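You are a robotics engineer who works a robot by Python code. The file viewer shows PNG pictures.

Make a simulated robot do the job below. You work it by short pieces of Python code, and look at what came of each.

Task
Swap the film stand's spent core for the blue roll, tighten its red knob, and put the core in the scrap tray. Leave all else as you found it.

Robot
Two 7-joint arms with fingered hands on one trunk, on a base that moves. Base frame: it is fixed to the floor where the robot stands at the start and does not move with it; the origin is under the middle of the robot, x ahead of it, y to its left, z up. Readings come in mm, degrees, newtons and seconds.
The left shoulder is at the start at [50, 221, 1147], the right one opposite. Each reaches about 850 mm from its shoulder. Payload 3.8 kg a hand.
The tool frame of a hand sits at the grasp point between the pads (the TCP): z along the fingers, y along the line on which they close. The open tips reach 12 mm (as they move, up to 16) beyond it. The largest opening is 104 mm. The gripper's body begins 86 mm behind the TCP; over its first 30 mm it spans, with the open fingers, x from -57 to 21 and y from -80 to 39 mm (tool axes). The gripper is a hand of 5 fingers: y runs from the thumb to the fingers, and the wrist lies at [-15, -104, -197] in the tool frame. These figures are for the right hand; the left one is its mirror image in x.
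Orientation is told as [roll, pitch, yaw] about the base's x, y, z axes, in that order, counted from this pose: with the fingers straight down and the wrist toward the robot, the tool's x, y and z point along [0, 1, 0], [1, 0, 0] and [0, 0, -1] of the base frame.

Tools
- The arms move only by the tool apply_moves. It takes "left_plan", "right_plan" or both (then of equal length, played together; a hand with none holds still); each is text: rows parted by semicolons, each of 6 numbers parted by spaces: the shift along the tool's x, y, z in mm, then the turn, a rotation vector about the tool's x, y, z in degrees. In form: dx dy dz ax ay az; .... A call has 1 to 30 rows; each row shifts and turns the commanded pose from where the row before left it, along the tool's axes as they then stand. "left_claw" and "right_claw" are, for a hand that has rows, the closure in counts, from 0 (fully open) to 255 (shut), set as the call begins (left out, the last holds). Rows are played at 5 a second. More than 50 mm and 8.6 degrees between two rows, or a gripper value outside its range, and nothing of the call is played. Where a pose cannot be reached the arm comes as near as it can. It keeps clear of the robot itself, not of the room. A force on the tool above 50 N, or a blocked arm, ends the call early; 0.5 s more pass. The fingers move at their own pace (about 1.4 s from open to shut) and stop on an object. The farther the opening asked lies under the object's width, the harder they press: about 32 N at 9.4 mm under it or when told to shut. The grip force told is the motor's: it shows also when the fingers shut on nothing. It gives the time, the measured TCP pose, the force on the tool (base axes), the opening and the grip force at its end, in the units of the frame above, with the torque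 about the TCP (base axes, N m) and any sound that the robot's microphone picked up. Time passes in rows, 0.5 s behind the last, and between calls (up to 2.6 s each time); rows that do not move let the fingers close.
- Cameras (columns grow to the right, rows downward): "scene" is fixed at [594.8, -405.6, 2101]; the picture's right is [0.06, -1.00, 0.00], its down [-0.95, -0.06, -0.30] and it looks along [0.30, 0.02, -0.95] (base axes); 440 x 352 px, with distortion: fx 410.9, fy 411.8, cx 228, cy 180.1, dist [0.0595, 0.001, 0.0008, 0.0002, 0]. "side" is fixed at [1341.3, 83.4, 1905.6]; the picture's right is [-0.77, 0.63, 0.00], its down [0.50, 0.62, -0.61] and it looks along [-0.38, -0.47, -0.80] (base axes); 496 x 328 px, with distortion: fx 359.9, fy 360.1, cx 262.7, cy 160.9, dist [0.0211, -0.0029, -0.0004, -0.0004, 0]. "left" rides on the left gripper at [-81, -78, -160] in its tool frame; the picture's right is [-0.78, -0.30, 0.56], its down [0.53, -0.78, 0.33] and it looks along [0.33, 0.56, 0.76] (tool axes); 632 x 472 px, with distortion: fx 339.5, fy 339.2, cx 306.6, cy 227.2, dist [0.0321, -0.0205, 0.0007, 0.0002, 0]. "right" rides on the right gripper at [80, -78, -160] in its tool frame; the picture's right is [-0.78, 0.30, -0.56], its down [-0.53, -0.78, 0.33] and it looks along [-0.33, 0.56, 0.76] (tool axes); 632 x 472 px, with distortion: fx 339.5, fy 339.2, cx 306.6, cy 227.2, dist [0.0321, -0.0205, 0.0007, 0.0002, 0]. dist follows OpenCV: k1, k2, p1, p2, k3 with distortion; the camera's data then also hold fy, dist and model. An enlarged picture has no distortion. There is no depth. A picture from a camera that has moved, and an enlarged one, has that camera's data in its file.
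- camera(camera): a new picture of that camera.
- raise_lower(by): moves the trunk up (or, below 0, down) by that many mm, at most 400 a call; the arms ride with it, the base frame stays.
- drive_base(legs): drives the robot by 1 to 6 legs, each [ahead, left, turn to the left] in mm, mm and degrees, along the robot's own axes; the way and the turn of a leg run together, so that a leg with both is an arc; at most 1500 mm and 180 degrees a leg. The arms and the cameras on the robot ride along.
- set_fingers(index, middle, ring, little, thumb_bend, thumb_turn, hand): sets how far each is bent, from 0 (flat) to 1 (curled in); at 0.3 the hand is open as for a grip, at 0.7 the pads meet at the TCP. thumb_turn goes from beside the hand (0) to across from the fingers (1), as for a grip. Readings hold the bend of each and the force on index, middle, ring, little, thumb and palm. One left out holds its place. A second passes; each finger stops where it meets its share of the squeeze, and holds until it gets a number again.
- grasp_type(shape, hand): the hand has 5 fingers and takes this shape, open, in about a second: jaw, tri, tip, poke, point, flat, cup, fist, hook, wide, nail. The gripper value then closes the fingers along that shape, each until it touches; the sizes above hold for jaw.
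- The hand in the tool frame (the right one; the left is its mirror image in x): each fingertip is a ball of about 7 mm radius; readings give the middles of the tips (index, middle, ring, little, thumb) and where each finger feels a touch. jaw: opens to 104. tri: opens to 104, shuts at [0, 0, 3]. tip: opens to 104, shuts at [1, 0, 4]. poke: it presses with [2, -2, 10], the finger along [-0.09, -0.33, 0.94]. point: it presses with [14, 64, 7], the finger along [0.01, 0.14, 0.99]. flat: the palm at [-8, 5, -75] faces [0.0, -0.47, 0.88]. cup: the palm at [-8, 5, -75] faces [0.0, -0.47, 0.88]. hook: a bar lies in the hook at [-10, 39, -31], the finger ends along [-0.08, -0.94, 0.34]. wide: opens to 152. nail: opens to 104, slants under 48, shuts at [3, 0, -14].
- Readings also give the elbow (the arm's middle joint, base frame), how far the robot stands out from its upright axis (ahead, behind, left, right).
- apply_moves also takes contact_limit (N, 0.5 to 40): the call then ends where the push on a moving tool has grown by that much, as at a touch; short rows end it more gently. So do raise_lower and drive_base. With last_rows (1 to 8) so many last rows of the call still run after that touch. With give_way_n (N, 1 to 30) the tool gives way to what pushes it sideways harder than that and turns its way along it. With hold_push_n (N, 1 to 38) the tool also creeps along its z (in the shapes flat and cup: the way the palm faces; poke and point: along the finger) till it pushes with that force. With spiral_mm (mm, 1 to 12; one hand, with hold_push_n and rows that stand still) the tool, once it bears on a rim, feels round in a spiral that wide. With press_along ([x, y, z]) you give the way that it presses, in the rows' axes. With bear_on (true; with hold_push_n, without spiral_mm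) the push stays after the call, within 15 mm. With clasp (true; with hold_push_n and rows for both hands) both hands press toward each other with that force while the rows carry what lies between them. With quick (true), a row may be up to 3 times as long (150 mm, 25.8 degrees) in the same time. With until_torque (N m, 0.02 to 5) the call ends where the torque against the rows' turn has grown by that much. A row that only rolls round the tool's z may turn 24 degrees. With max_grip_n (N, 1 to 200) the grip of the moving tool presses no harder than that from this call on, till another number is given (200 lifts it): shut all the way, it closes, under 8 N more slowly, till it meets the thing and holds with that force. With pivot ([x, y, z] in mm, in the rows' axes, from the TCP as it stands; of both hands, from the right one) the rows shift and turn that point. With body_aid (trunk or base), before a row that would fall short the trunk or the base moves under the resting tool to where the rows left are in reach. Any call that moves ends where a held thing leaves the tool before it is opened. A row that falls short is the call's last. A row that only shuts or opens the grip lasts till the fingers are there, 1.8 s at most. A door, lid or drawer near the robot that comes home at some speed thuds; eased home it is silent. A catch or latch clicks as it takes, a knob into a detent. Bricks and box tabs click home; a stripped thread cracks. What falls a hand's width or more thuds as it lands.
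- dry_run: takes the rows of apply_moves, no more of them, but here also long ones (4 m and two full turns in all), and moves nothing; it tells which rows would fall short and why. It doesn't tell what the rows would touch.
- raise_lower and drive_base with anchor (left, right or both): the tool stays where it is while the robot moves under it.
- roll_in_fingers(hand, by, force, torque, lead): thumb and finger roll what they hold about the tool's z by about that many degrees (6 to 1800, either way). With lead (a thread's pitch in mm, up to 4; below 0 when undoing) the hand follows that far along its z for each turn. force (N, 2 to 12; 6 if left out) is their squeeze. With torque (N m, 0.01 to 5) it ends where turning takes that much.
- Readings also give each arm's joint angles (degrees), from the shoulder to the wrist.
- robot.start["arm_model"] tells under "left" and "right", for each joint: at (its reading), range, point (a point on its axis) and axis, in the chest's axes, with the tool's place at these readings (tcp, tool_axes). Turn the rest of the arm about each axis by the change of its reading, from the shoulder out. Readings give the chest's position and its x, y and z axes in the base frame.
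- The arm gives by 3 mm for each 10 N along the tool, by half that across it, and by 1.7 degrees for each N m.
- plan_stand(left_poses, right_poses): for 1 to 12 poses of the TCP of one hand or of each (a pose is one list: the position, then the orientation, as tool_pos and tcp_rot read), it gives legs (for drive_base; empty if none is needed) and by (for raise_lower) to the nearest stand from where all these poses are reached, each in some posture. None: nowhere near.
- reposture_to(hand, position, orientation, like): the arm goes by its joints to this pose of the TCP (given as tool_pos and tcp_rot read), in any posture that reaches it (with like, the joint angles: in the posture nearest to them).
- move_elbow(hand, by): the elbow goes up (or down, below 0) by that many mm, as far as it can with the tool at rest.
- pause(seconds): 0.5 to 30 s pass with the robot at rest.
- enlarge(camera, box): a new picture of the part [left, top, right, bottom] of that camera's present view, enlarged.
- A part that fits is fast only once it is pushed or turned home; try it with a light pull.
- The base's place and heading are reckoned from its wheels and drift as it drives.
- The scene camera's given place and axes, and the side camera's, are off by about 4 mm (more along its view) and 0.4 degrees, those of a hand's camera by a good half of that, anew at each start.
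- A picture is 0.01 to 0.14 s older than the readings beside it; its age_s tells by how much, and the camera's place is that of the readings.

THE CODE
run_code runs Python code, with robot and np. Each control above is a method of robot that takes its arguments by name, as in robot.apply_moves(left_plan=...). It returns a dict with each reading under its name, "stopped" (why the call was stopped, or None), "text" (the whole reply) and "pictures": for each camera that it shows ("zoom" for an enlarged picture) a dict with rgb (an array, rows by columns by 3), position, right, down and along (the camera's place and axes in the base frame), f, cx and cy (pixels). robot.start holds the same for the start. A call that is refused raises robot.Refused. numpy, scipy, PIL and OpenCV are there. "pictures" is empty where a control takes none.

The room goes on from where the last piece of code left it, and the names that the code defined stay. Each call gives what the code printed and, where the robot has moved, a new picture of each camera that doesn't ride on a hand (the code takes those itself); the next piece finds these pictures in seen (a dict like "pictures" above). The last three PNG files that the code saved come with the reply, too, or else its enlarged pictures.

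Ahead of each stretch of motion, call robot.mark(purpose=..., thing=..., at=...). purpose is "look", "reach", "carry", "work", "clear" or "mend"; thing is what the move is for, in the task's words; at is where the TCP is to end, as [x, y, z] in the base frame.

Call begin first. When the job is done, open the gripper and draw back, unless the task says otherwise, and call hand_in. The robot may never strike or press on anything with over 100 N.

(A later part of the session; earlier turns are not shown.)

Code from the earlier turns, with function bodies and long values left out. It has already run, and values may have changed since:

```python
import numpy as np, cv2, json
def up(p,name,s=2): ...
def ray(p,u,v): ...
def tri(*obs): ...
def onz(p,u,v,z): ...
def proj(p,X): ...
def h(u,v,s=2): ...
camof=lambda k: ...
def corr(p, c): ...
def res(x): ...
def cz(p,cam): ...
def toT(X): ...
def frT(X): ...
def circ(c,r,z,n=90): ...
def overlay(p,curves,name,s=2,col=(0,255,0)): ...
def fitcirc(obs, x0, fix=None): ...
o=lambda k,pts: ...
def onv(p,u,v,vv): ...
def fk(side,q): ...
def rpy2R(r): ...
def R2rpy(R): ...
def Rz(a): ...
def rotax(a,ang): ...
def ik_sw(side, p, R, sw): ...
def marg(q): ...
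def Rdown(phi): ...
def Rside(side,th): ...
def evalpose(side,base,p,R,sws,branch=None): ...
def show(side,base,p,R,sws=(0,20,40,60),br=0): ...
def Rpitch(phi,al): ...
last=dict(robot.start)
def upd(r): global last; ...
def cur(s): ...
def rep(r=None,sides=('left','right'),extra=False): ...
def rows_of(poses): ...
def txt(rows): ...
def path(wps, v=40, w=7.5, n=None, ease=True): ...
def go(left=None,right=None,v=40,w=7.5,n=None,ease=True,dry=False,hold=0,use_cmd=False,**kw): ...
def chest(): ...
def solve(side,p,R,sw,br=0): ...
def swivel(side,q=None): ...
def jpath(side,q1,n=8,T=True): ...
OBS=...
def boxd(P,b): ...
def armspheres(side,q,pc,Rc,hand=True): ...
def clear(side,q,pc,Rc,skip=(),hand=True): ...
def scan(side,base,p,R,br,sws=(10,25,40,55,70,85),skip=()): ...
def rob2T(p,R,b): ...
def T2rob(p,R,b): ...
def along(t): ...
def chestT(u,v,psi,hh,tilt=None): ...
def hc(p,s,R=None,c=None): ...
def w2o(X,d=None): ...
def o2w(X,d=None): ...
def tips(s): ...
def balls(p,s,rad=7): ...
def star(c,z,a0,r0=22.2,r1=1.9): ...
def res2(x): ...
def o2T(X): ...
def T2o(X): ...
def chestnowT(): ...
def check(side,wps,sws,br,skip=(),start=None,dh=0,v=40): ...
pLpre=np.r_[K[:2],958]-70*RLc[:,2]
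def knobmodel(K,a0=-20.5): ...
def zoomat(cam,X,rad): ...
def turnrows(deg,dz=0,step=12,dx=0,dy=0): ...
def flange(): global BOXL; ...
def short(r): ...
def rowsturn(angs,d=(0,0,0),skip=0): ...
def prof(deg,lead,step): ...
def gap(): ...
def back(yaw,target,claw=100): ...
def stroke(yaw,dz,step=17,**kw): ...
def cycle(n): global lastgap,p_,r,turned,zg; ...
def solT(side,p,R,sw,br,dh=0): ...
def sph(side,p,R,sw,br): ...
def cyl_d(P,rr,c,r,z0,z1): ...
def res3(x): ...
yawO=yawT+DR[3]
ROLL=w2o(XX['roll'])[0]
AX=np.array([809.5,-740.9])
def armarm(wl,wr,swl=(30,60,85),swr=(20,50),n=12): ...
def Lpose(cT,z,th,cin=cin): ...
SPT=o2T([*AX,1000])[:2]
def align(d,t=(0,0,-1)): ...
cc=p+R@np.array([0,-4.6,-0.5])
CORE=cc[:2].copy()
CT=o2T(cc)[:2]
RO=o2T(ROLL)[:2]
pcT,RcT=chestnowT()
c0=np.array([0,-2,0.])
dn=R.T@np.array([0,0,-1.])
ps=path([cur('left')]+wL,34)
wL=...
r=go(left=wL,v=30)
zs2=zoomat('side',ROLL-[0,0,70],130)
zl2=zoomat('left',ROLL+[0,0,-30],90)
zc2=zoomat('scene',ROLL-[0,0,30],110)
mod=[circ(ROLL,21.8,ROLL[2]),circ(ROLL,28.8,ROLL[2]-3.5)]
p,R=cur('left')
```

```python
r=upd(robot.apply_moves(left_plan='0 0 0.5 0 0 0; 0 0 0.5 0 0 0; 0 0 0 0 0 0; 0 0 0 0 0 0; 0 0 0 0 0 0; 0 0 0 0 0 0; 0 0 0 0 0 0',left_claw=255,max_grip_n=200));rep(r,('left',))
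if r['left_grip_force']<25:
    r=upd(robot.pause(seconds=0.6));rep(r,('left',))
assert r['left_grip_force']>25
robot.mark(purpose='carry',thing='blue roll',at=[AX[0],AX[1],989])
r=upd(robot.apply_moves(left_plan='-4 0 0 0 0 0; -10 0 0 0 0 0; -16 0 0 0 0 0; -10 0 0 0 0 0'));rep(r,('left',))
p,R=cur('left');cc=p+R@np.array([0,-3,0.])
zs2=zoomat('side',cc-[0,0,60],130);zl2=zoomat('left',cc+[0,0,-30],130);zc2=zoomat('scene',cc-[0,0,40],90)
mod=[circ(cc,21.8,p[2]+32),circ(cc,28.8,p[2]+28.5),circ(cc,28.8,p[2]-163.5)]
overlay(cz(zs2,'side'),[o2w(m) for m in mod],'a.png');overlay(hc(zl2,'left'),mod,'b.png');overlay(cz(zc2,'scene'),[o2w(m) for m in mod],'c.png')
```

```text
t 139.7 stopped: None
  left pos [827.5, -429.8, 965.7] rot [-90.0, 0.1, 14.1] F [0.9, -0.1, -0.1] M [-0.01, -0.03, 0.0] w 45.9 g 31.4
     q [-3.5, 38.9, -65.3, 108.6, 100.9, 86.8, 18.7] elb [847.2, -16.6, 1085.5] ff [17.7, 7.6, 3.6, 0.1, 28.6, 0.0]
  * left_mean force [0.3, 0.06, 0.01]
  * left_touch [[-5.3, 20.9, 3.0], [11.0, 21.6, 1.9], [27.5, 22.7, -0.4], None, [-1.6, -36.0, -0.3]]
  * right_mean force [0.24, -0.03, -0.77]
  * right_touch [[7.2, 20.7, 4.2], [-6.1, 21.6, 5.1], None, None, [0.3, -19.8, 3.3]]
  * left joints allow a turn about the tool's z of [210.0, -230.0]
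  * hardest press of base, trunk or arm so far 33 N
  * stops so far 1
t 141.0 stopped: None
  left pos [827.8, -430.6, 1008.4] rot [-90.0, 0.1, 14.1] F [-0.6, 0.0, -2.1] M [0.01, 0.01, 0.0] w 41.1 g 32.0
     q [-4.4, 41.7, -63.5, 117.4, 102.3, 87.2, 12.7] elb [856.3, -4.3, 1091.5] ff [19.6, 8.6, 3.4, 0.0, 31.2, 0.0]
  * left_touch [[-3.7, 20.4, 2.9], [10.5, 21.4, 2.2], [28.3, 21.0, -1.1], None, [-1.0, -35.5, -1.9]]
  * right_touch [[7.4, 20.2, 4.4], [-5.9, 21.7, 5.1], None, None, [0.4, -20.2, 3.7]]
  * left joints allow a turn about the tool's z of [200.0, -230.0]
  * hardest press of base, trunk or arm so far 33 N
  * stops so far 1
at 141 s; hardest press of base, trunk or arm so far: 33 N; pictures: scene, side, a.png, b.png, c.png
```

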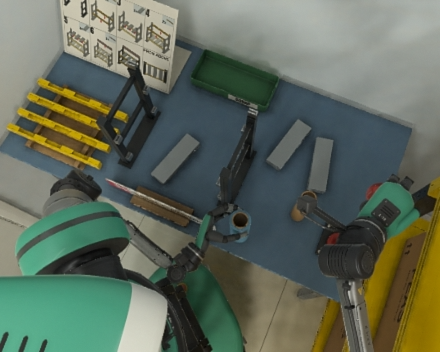

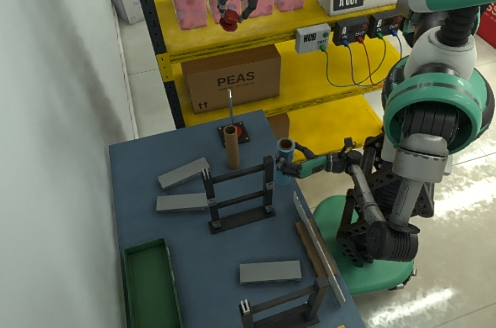

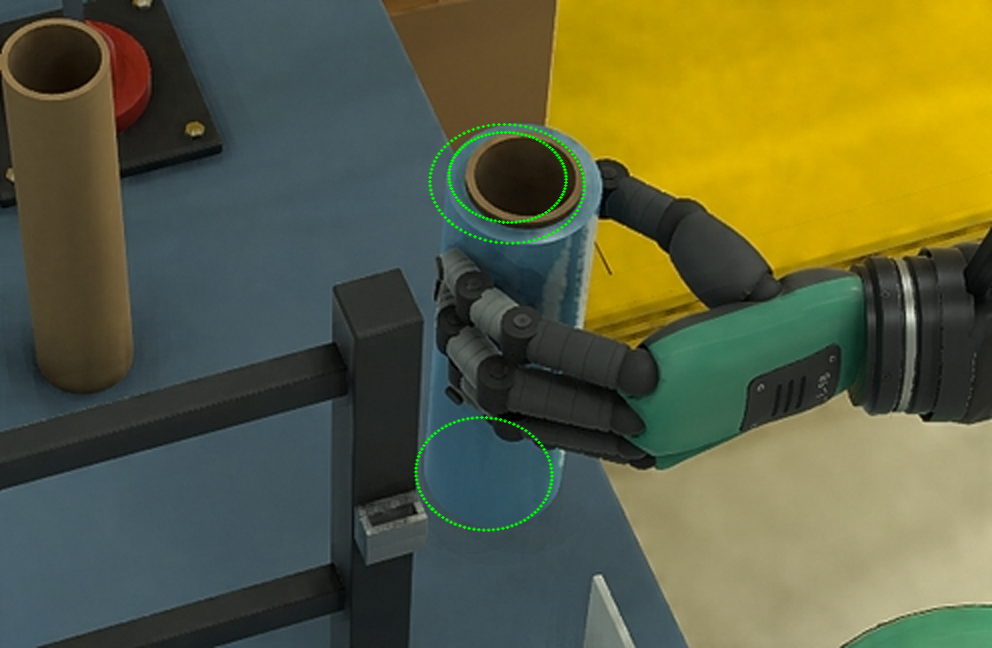

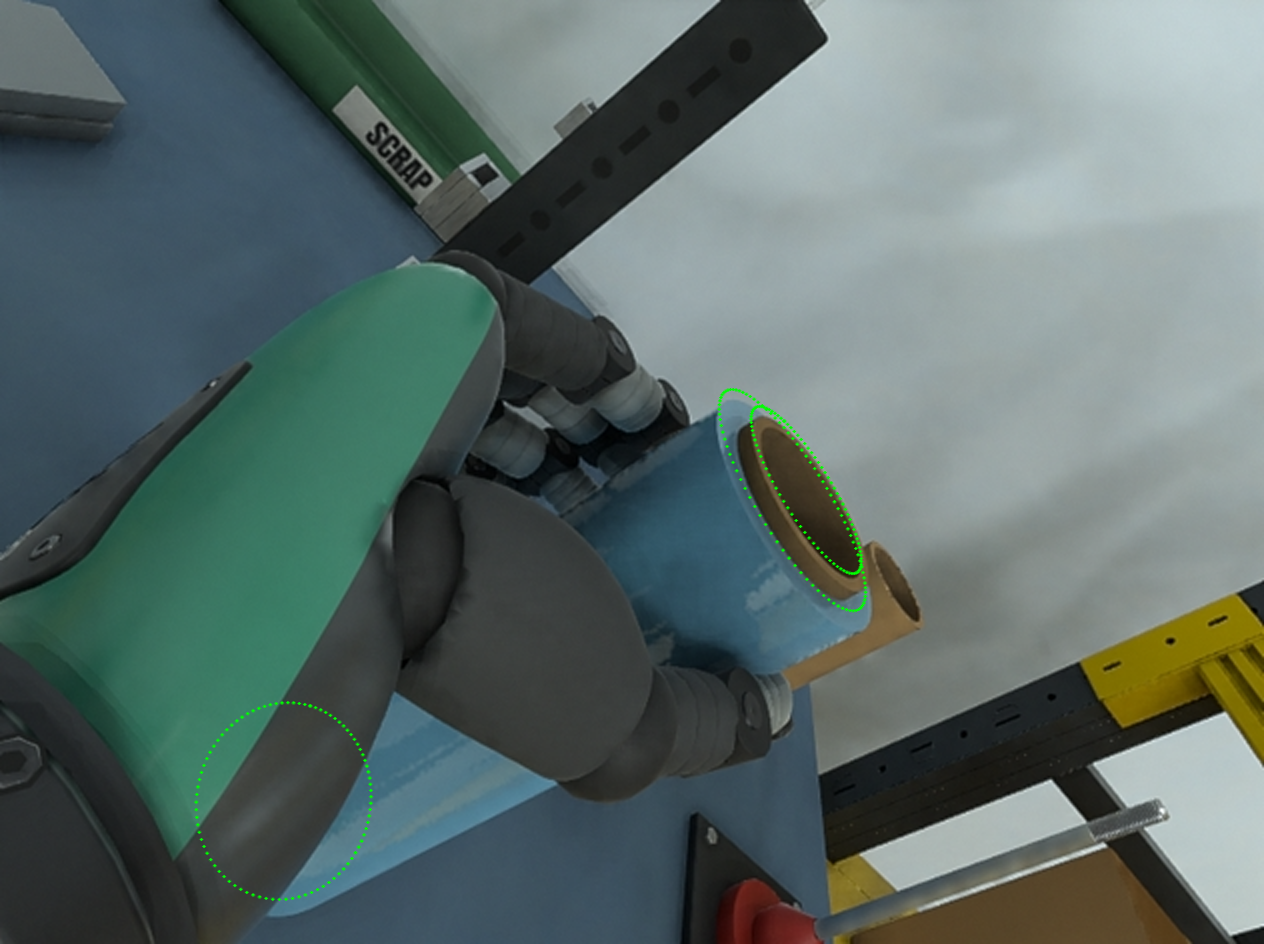

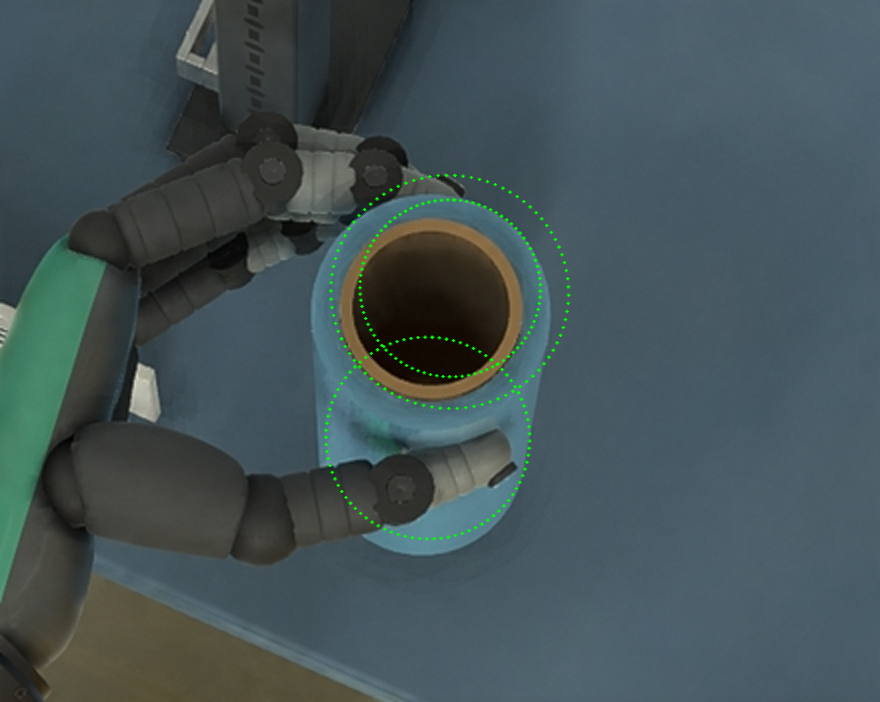

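```python
p,R=cur('left');rin=R.T@(cc+[-4.6,2.5,0]-p);rin[0]=0;print(rin)
wL=[Lpose(RO+[6,-26],1090,-55,rin),Lpose([110,235],1195,-55,rin),Lpose(SPT+[-10,30],1226,-55,rin),Lpose(SPT,1222,-55,rin)]
ps=path([cur('left')]+wL,34)
for a,Ra in ps:
    c=o2T(a+Ra@rin);o_=[]
    for w in (25,50):
        P,rr=armspheres('left',solve('left',a,Ra,w,1),pcT,RcT)
        o_.append(clear('left',solve('left',a,Ra,w,1),pcT,RcT,skip=('roll',)))
    print(c.round(0),'bottom',round(a[2]-167),'to core',round(np.linalg.norm(c[:2]-CT)-51),'to rod',round(np.linalg.norm(c[:2]-SPT)-34),o_)
aa=armarm(wL,None,(25,55),(85,),n=12);print(aa);assert min(aa)>30
r=go(left=wL,v=34);rep(r);print(last['chest position'],swivel('left'),swivel('right'))
p,R=cur('left');cc=p+R@rin
zs2=zoomat('side',np.r_[AX,1140],140);zl2=robot.camera(camera='left')['pictures']['left'];zr2=robot.camera(camera='right')['pictures']['right']
mod=[circ(cc,21.8,p[2]+32),circ(cc,28.8,p[2]+28.5),circ(cc,28.8,p[2]-163.5),circ(AX,5,1041)]
overlay(cz(zs2,'side'),[o2w(m) for m in mod],'a.png');overlay(hc(zl2,'left'),mod,'b.png');overlay(hc(zr2,'right'),mod,'c.png')
```

```text
[ 0.   -6.85 -3.55]
[  56.  397. 1009.] bottom 841 to core 153 to rod 278 [(21, 'frameR'), (22, 'frameR')]
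[  57.  395. 1023.] bottom 856 to core 151 to rod 276 [(22, 'frameR'), (22, 'frameR')]
[  61.  389. 1050.] bottom 883 to core 144 to rod 269 [(23, 'frameR'), (24, 'frameR')]
[  65.  377. 1081.] bottom 913 to core 133 to rod 256 [(29, 'frameR'), (29, 'frameR')]
[  71.  361. 1108.] bottom 941 to core 117 to rod 239 [(35, 'frameR'), (35, 'frameR')]
[  78.  338. 1132.] bottom 964 to core 98 to rod 216 [(48, 'frameR'), (48, 'frameR')]
[  86.  313. 1152.] bottom 984 to core 78 to rod 189 [(69, 'frameR'), (69, 'frameR')]
[  94.  287. 1169.] bottom 1002 to core 59 to rod 162 [(96, 'frameR'), (96, 'frameR')]
[ 102.  259. 1184.] bottom 1017 to core 45 to rod 132 [(126, 'frameR'), (115, 'frameR')]
[ 112.  230. 1197.] bottom 1030 to core 37 to rod 102 [(142, 'core'), (100, 'frameR')]
[ 122.  202. 1210.] bottom 1042 to core 38 to rod 72 [(133, 'frameR'), (82, 'frameR')]
[ 133.  172. 1220.] bottom 1053 to core 50 to rod 41 [(115, 'frameR'), (68, 'frameR')]
[ 144.  142. 1226.] bottom 1059 to core 69 to rod 8 [(102, 'frameR'), (61, 'frameR')]
[ 153.  115. 1225.] bottom 1058 to core 90 to rod -19 [(97, 'frameR'), (61, 'frameR')]
[ 157.  102. 1222.] bottom 1055 to core 102 to rod -34 [(96, 'frameR'), (64, 'frameR')]
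[282, 282, 282, 272, 233, 196, 160, 129, 105, 84, 71, 56, 47]
t 144.5 stopped: None
  left pos [815.7, -741.2, 1220.3] rot [-90.1, 0.1, 14.1] F [-0.9, -0.1, -1.9] M [0.01, -0.03, 0.04] w 40.5 g 31.9
     q [39.4, -0.6, -52.0, 87.3, 126.1, 78.2, -21.1] elb [795.1, -284.5, 1113.8] ff [18.9, 8.8, 4.7, 0.0, 32.1, 0.0]
  right pos [811.0, -689.0, 1349.9] rot [-0.2, -25.0, -42.4] F [-0.2, -0.2, -0.1] M [0.0, -0.03, 0.0] w 28.5 g 31.6
     q [100.3, 31.3, -75.9, 99.9, 51.4, -70.1, 56.5] elb [360.4, -616.8, 1379.5] ff [21.3, 12.1, 0.0, 0.0, 30.0, 0.0]
  * left_touch [[-4.3, 20.4, 2.8], [10.7, 20.7, 2.5], [28.0, 22.4, -1.1], None, [1.3, -35.9, -2.8]]
  * right_touch [[6.9, 20.2, 3.6], [-6.1, 22.0, 4.8], None, None, [0.1, -20.3, 3.2]]
  * left joints allow a turn about the tool's z of [230.0, -60.0]
  * hardest press of base, trunk or arm so far 33 N
  * stops so far 1
[502.7, -183.5, 1330.2] 31 85
at 145 s; hardest press of base, trunk or arm so far: 33 N; pictures: scene, side, a.png, b.png, c.png
```

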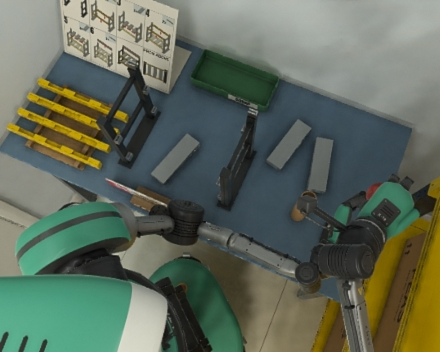

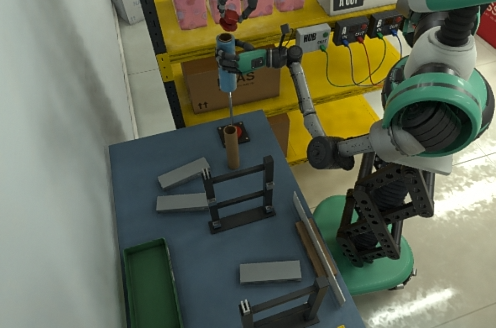

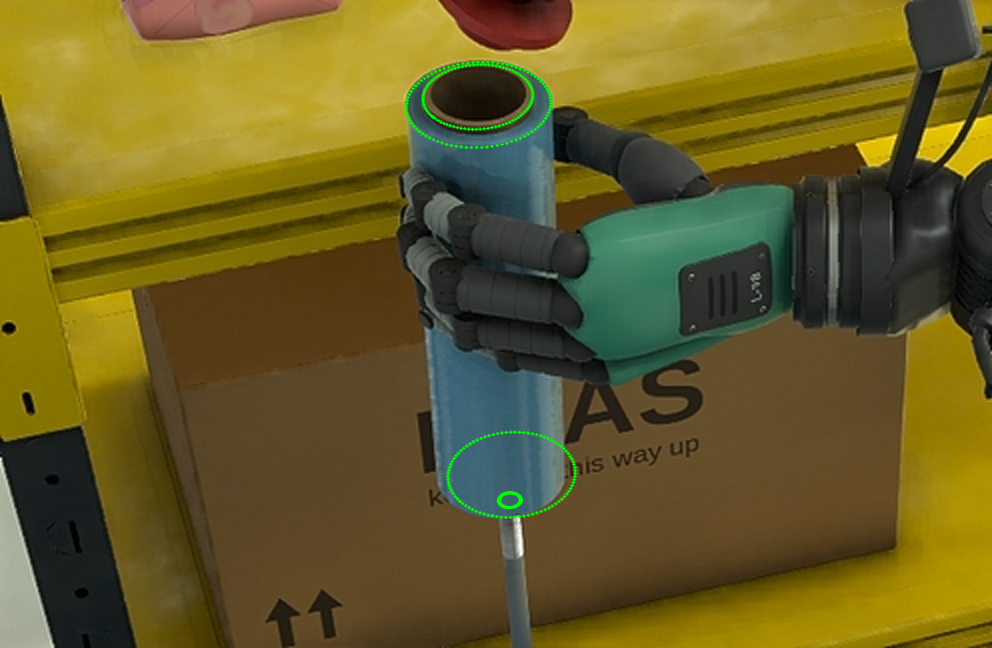

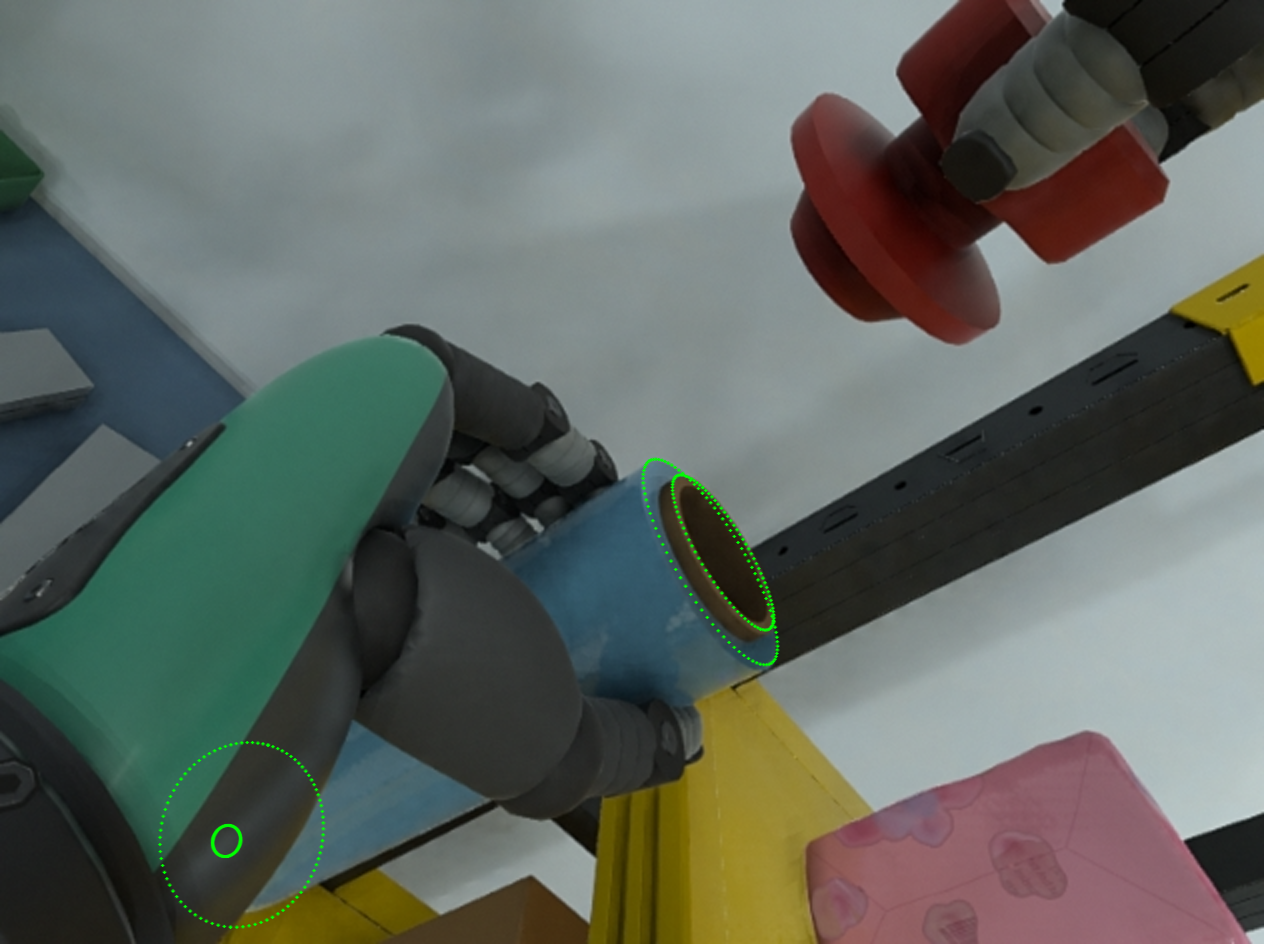

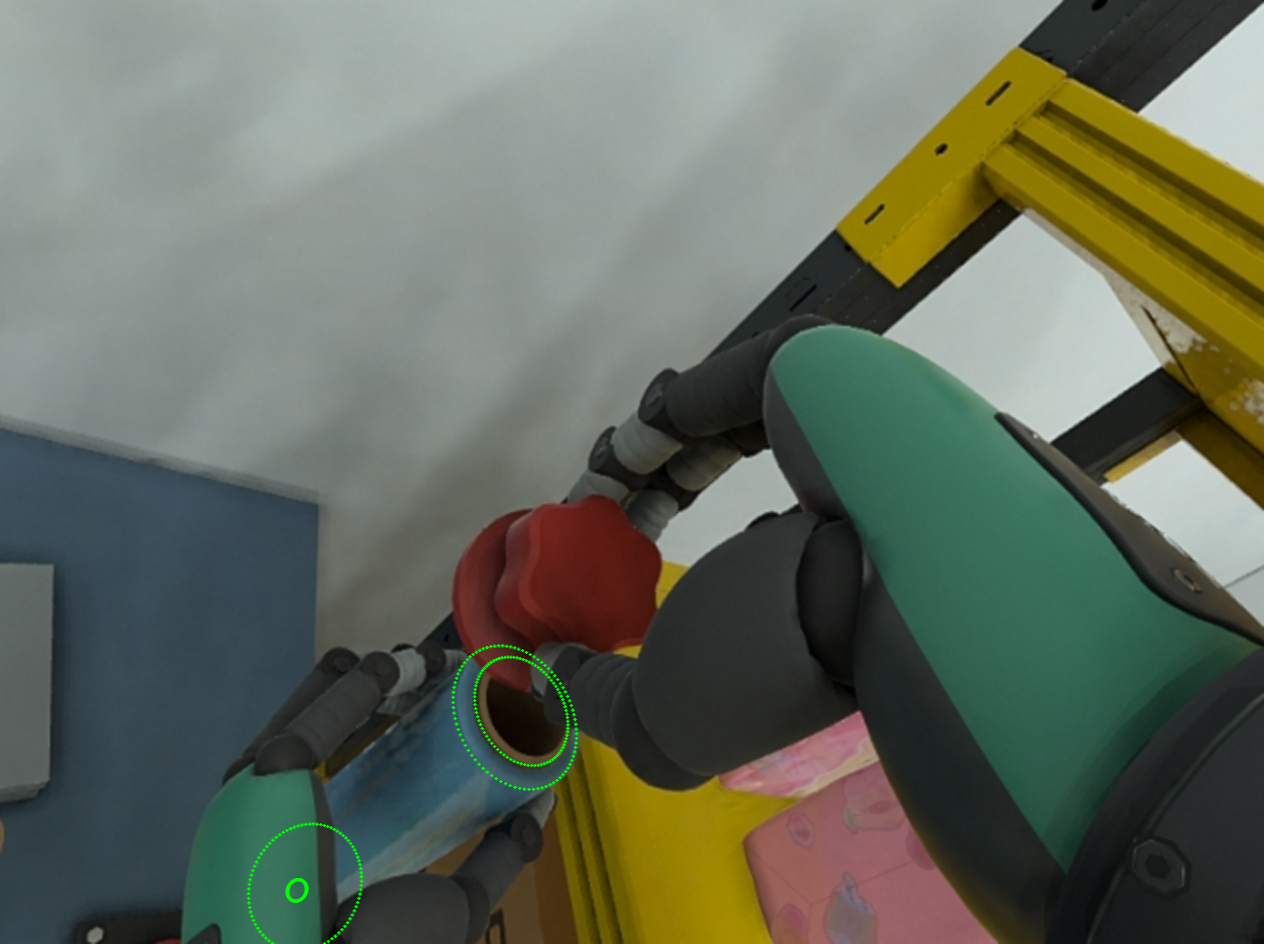

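```python
p,R=cur('left');Rn=align([4.2,-2.8,-190])@R
tgt=lambda z:(np.r_[AX,z]-Rn@rin,Rn)
robot.mark(purpose='carry',thing='blue roll (onto the rod)',at=list(tgt(988)[0]))
r=go(left=[tgt(1195),tgt(1020)],v=24);rep(r,('left',));print(swivel('left'),clear('left',r['left_joint angles'],*chestnowT(),skip=('roll','rod')))
p,R=cur('left');cc=np.r_[AX,p[2]]
zs2=zoomat('side',np.r_[AX,940],140);zl2=robot.camera(camera='left')['pictures']['left'];zc2=zoomat('scene',np.r_[AX,900],120)
mod=[circ(cc,21.8,p[2]+32),circ(cc,28.8,p[2]+28.5),circ(cc,28.8,p[2]-163.5),circ(AX,5,1041),circ(AX,33,821)]
overlay(cz(zs2,'side'),[o2w(m) for m in mod],'a.png');overlay(hc(zl2,'left'),mod,'b.png');overlay(cz(zc2,'scene'),[o2w(m) for m in mod],'c.png')
```

```text
t 147.1 stopped: None
  left pos [819.0, -740.7, 1020.6] rot [-89.1, 0.9, 14.1] F [1.1, -0.3, -2.0] M [-0.01, -0.01, 0.04] w 40.6 g 31.9
     q [36.6, -2.0, -65.2, 57.8, 119.9, 73.4, 12.0] elb [773.0, -276.8, 1100.0] ff [19.2, 8.8, 5.5, 0.1, 33.2, 0.0]
  * left_touch [[-5.6, 20.5, 3.3], [11.1, 20.9, 2.2], [27.3, 22.4, -0.6], None, [0.8, -36.2, -3.0]]
  * right_touch [[6.8, 20.3, 4.1], [-6.1, 22.8, 4.3], None, None, [0.0, -20.2, 2.5]]
  * left joints allow a turn about the tool's z of [200.0, -80.0]
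  * hardest press of base, trunk or arm so far 33 N
  * stops so far 1
39 (38, 'core')
at 147 s; hardest press of base, trunk or arm so far: 33 N; pictures: scene, side, a.png, b.png, c.png
```

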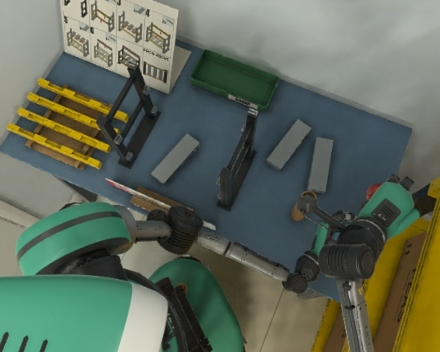

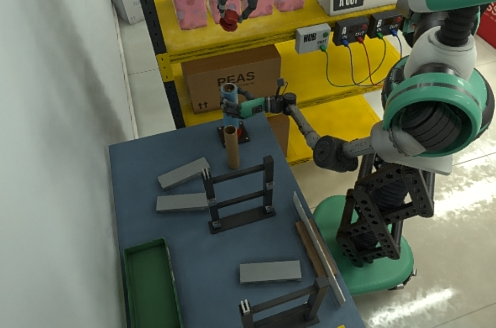

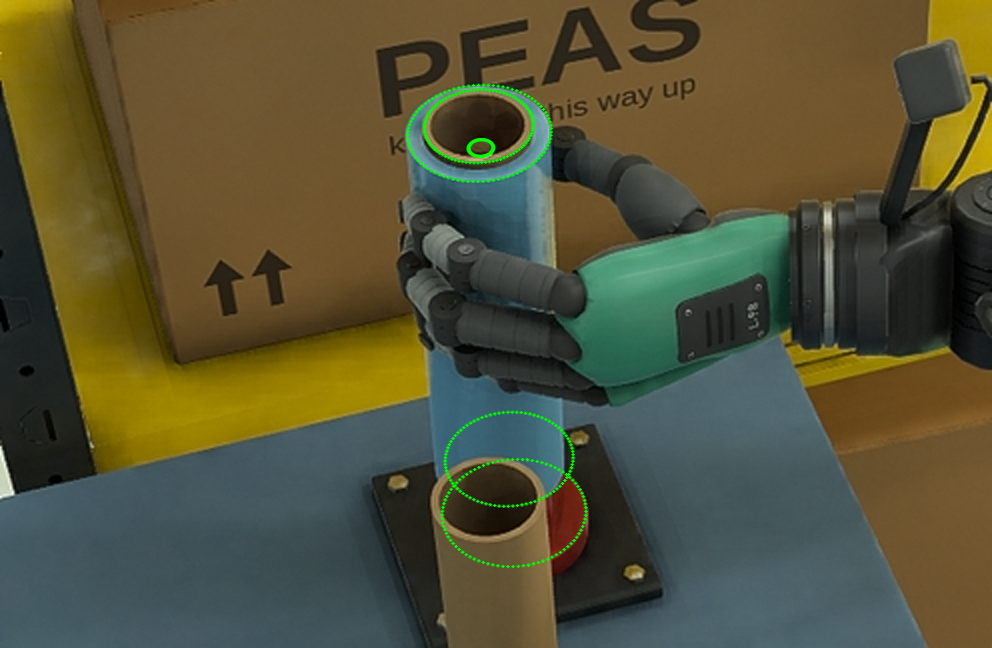

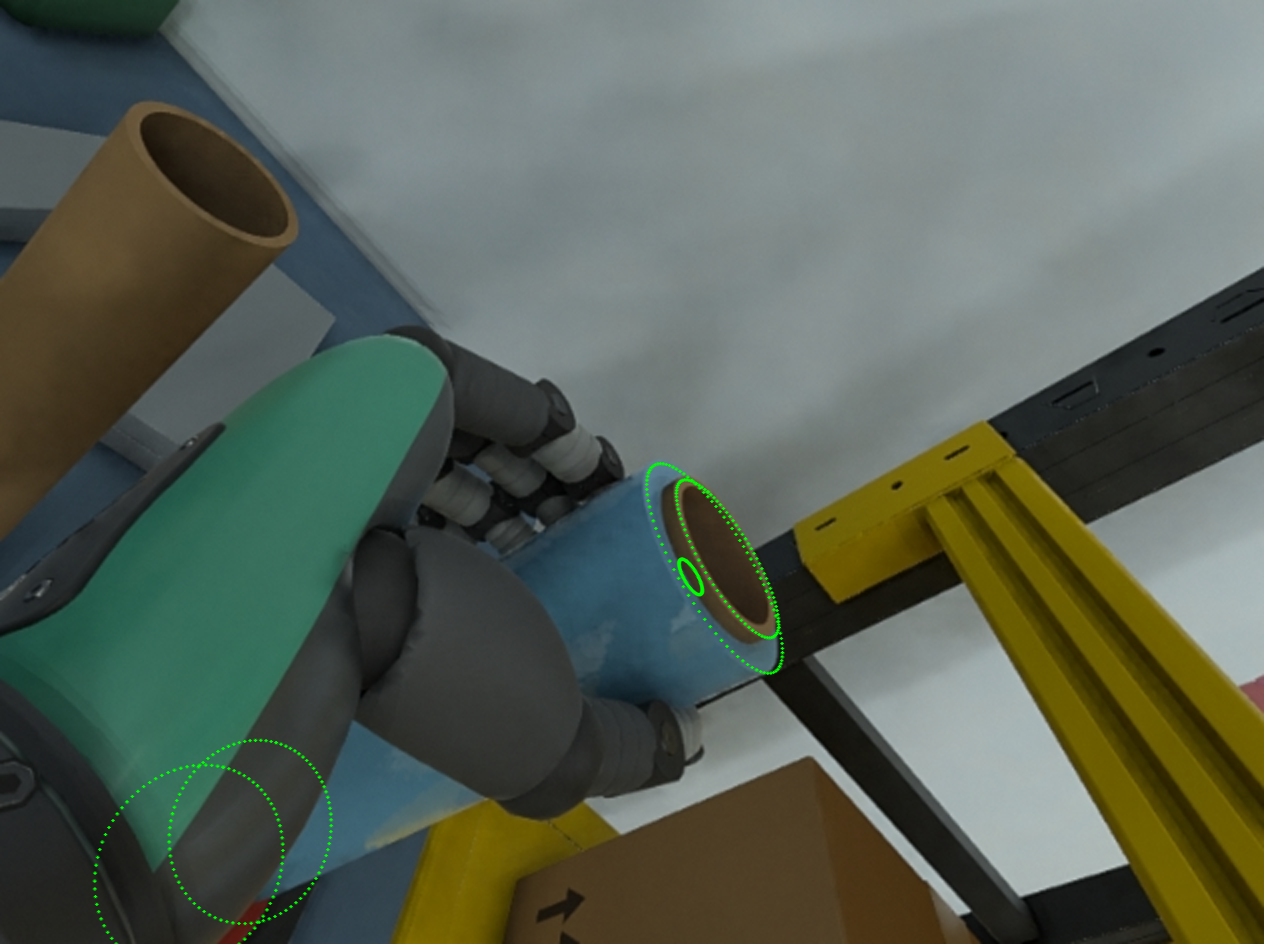

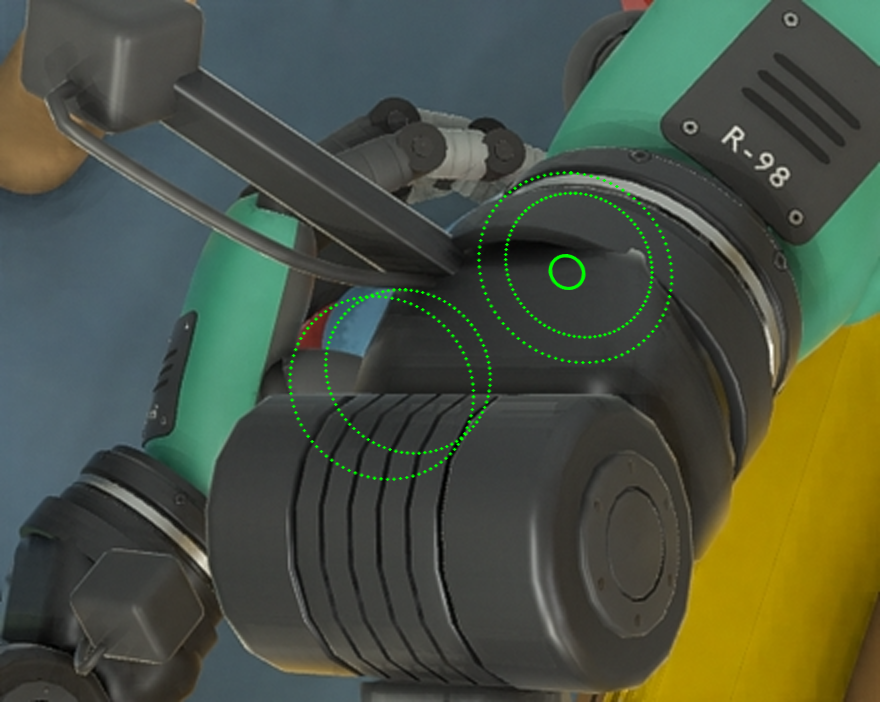

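```python
p,R=cur('left');Rn=align([5.5,-1.2,-190])@R
r=go(left=[(p+[-1.2,0,-8],Rn)],n=3)
dn=cur('left')[1].T@np.array([0,0,-1.])
r=upd(robot.apply_moves(left_plan=txt([[*(dn*3),0,0,0]]*6+[[*(dn*2),0,0,0]]*7),contact_limit=6));rep(r,('left',))
p,R=cur('left');cc=np.r_[AX,p[2]]
zs2=zoomat('side',np.r_[AX,930],140);zl2=zoomat('left',np.r_[AX,1010],70)
mod=[circ(cc,21.8,1020),circ(cc,28.8,1016.5),circ(cc,28.8,824.5),circ(AX,5,1041),circ(AX,33,821)]
overlay(cz(zs2,'side'),[o2w(m) for m in mod],'a.png');overlay(hc(zl2,'left'),mod,'b.png')
```

```text
t 151.1 stopped: stopped in row 13 (left hand): the force on the tool changed by as much as was asked; the commanded pose now lies on the row's line, as far along as the tool got
  left pos [817.4, -743.8, 985.7] rot [-88.3, 2.5, 14.1] F [0.8, 0.4, -0.6] M [0.0, -0.16, -0.03] w 40.7 g 32.3
     q [44.3, -3.2, -81.8, 48.9, 134.7, 77.0, 22.7] elb [775.6, -301.0, 1122.0] ff [18.6, 8.9, 5.5, 0.0, 31.9, 0.0]
  * left_touch [[-7.5, 20.2, 3.0], [10.5, 21.3, 1.7], [27.9, 23.2, -0.4], None, [-1.1, -37.1, -3.0]]
  * right_touch [[7.2, 18.8, 4.6], [-6.3, 21.6, 5.3], None, None, [0.9, -19.6, 3.4]]
  * left joints allow a turn about the tool's z of [40.0, -80.0]
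  * hardest press of base, trunk or arm so far 33 N
  * stops so far 1
  * stopped in row 13 (left hand) the force on the tool changed by as much as was asked; the commanded pose now lies on the row's line, as far along as the tool got
at 151 s; hardest press of base, trunk or arm so far: 33 N; pictures: scene, side, a.png, b.png
```

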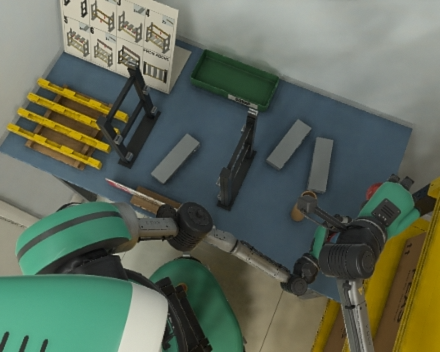

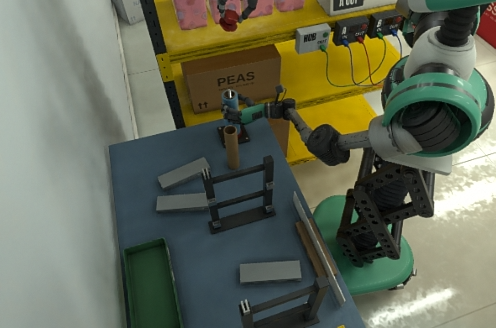

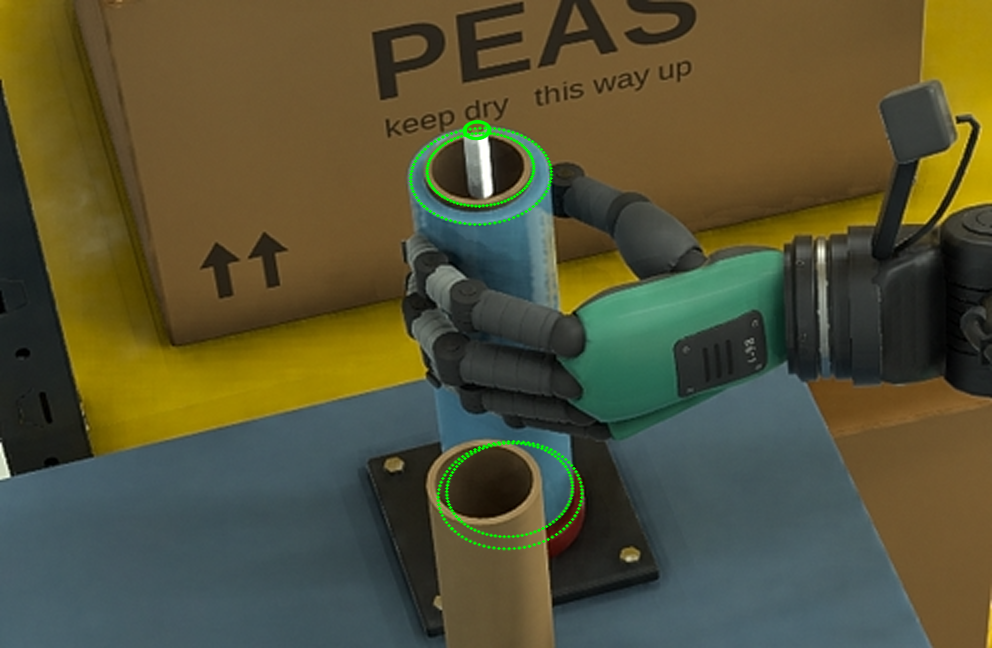

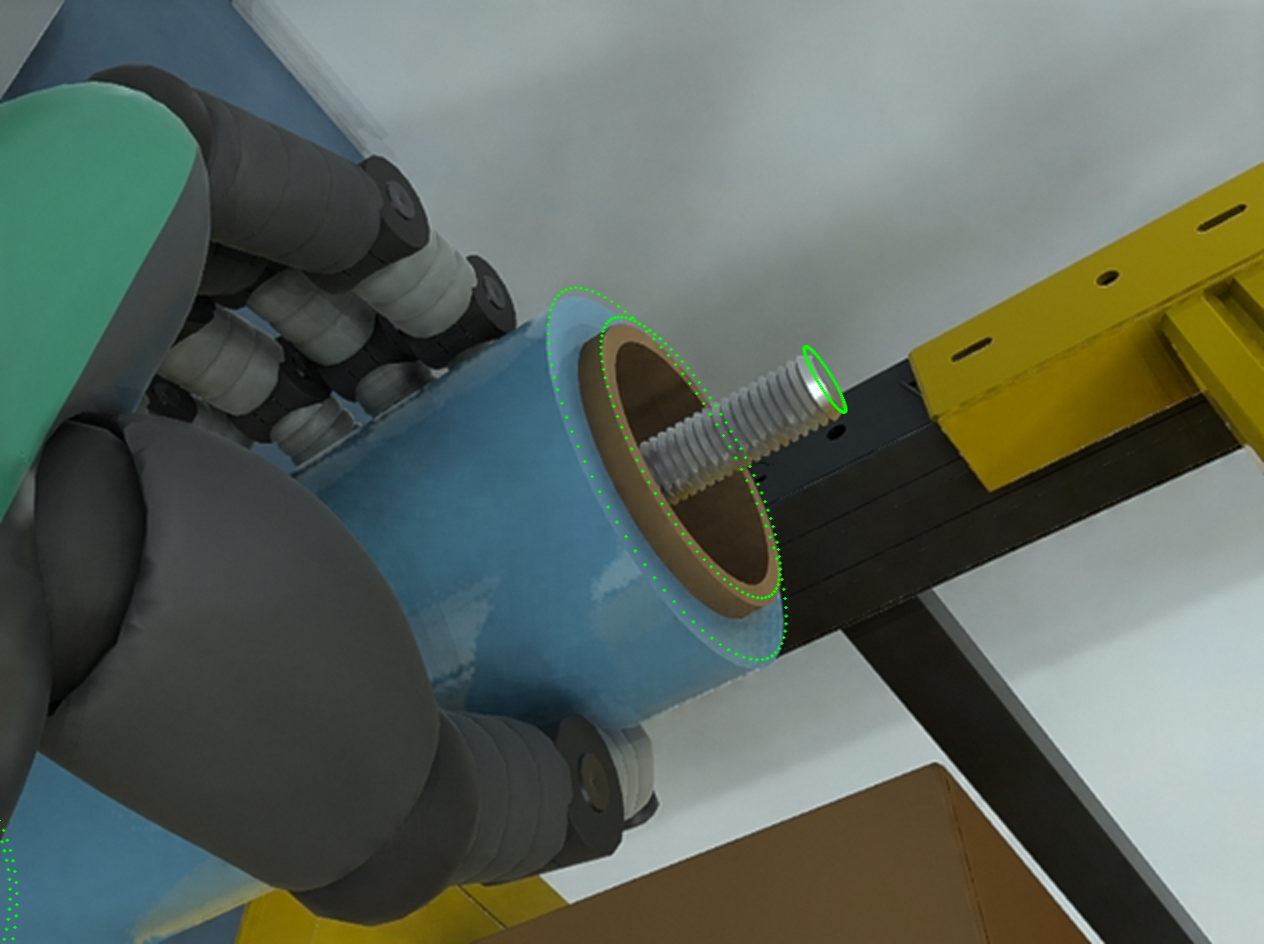

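```python
robot.mark(purpose='clear',thing='blue roll',at=list(pLpre))
r=upd(robot.apply_moves(left_plan='0 0 0 0 0 0; 0 0 0 0 0 0; 0 0 0 0 0 0',left_claw=25));rep(r,('left',))
RLc=Rside('left',-55+yawO);pLpre=np.r_[AX,962]-74*RLc[:,2]
wL=[(pLpre,RLc)]
wR=[(np.r_[AX+[0,5],1160],Rpitch(-22,4)),(np.array([810.0,-741.0,1095]),Rdown(17))]
check('left',wL,(40,57),1,skip=('roll','rod'));check('right',wR,(60,75,85),0,skip=('rod',));aa=armarm(wL,wR,(55,),(65,85));print(aa);assert min(aa)>30
robot.mark(purpose='carry',thing='red knob (back onto the rod)',at=[810,-741,1058])
r=go(left=wL,right=wR,v=32,w=7);rep(r);print(swivel('left'),swivel('right'))
zl4=zoomat('left',np.r_[AX,1058],65);up(zl4,'a.png')
zs4=zoomat('side',np.r_[AX,1058],70);up(zs4,'b.png')
zr4=zoomat('right',np.r_[AX,1058],70);up(zr4,'c.png')
```

```text
t 153.1 stopped: None
  left pos [816.9, -742.7, 984.7] rot [-88.3, 2.5, 14.1] F [0.6, 0.1, -0.3] M [0.01, 0.01, 0.01] w 96.3 g 0.2
     q [44.2, -3.2, -81.8, 48.9, 134.7, 77.0, 22.7] elb [777.3, -302.4, 1122.7] ff [0.0, 0.0, 0.0, 0.1, 0.0, 0.0]
  * left_mean force [0.32, 0.11, 0.17]
  * right_mean force [0.0, 0.01, -0.49]
  * right_touch [[7.2, 20.4, 3.5], [-6.1, 21.7, 3.8], None, None, [0.8, -20.0, 2.8]]
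  * left joints allow a turn about the tool's z of [40.0, -80.0]
  * hardest press of base, trunk or arm so far 33 N
  * stops so far 1
  left sw 40 clear (18, 'core', 4) of 4 margin 17 q4min 48 end q [ 28.   3. -73.  64. 116.  81.  19.]
  left sw 57 clear (18, 'core', 4) of 4 margin 19 q4min 48 end q [ 38.   5. -88.  64. 131.  88.  23.]
  right sw 60 clear (59, 'goods', 12) of 12 margin 32 q4min 46 end q [ 75.  13. -60.  46.  89. -73. -51.]
  right sw 75 clear (33, 'shelf2', 0) of 12 margin 38 q4min 46 end q [ 81.  15. -75.  46. 103. -67. -51.]
  right sw 85 clear (14, 'shelf2', 0) of 12 margin 39 q4min 46 end q [ 85.  16. -85.  46. 112. -64. -53.]
[226, 214, 194, 174, 158, 148, 128, 112, 102, 96, 95, 96, 98]
t 156.9 stopped: None
  left pos [791.9, -669.6, 962.3] rot [-89.7, 0.1, 14.0] F [0.6, 0.7, -0.3] M [0.0, 0.04, -0.03] w 96.3 g 0.1
     q [36.8, 5.3, -85.9, 64.1, 129.0, 87.2, 22.2] elb [797.4, -252.2, 1096.2] ff [0.1, 0.1, 0.1, 0.1, 0.0, 0.0]
  right pos [809.3, -742.7, 1093.0] rot [-0.3, 0.1, 17.2] F [0.2, 0.2, 0.4] M [-0.02, 0.04, -0.01] w 28.5 g 32.2
     q [79.5, 14.6, -72.2, 46.1, 99.7, -68.2, -51.3] elb [440.6, -602.4, 1279.1] ff [21.5, 12.2, 0.0, 0.0, 29.7, 0.1]
  * right_touch [[7.0, 19.5, 4.6], [-6.0, 20.7, 5.2], None, None, [0.4, -20.1, 3.0]]
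  * left joints allow a turn about the tool's z of [230.0, -80.0]
  * right joints allow a turn about the tool's z of [140.0, -10.0]
  * hardest press of base, trunk or arm so far 33 N
  * stops so far 1
55 72
at 157 s; hardest press of base, trunk or arm so far: 33 N; pictures: scene, side, a.png, b.png, c.png
```

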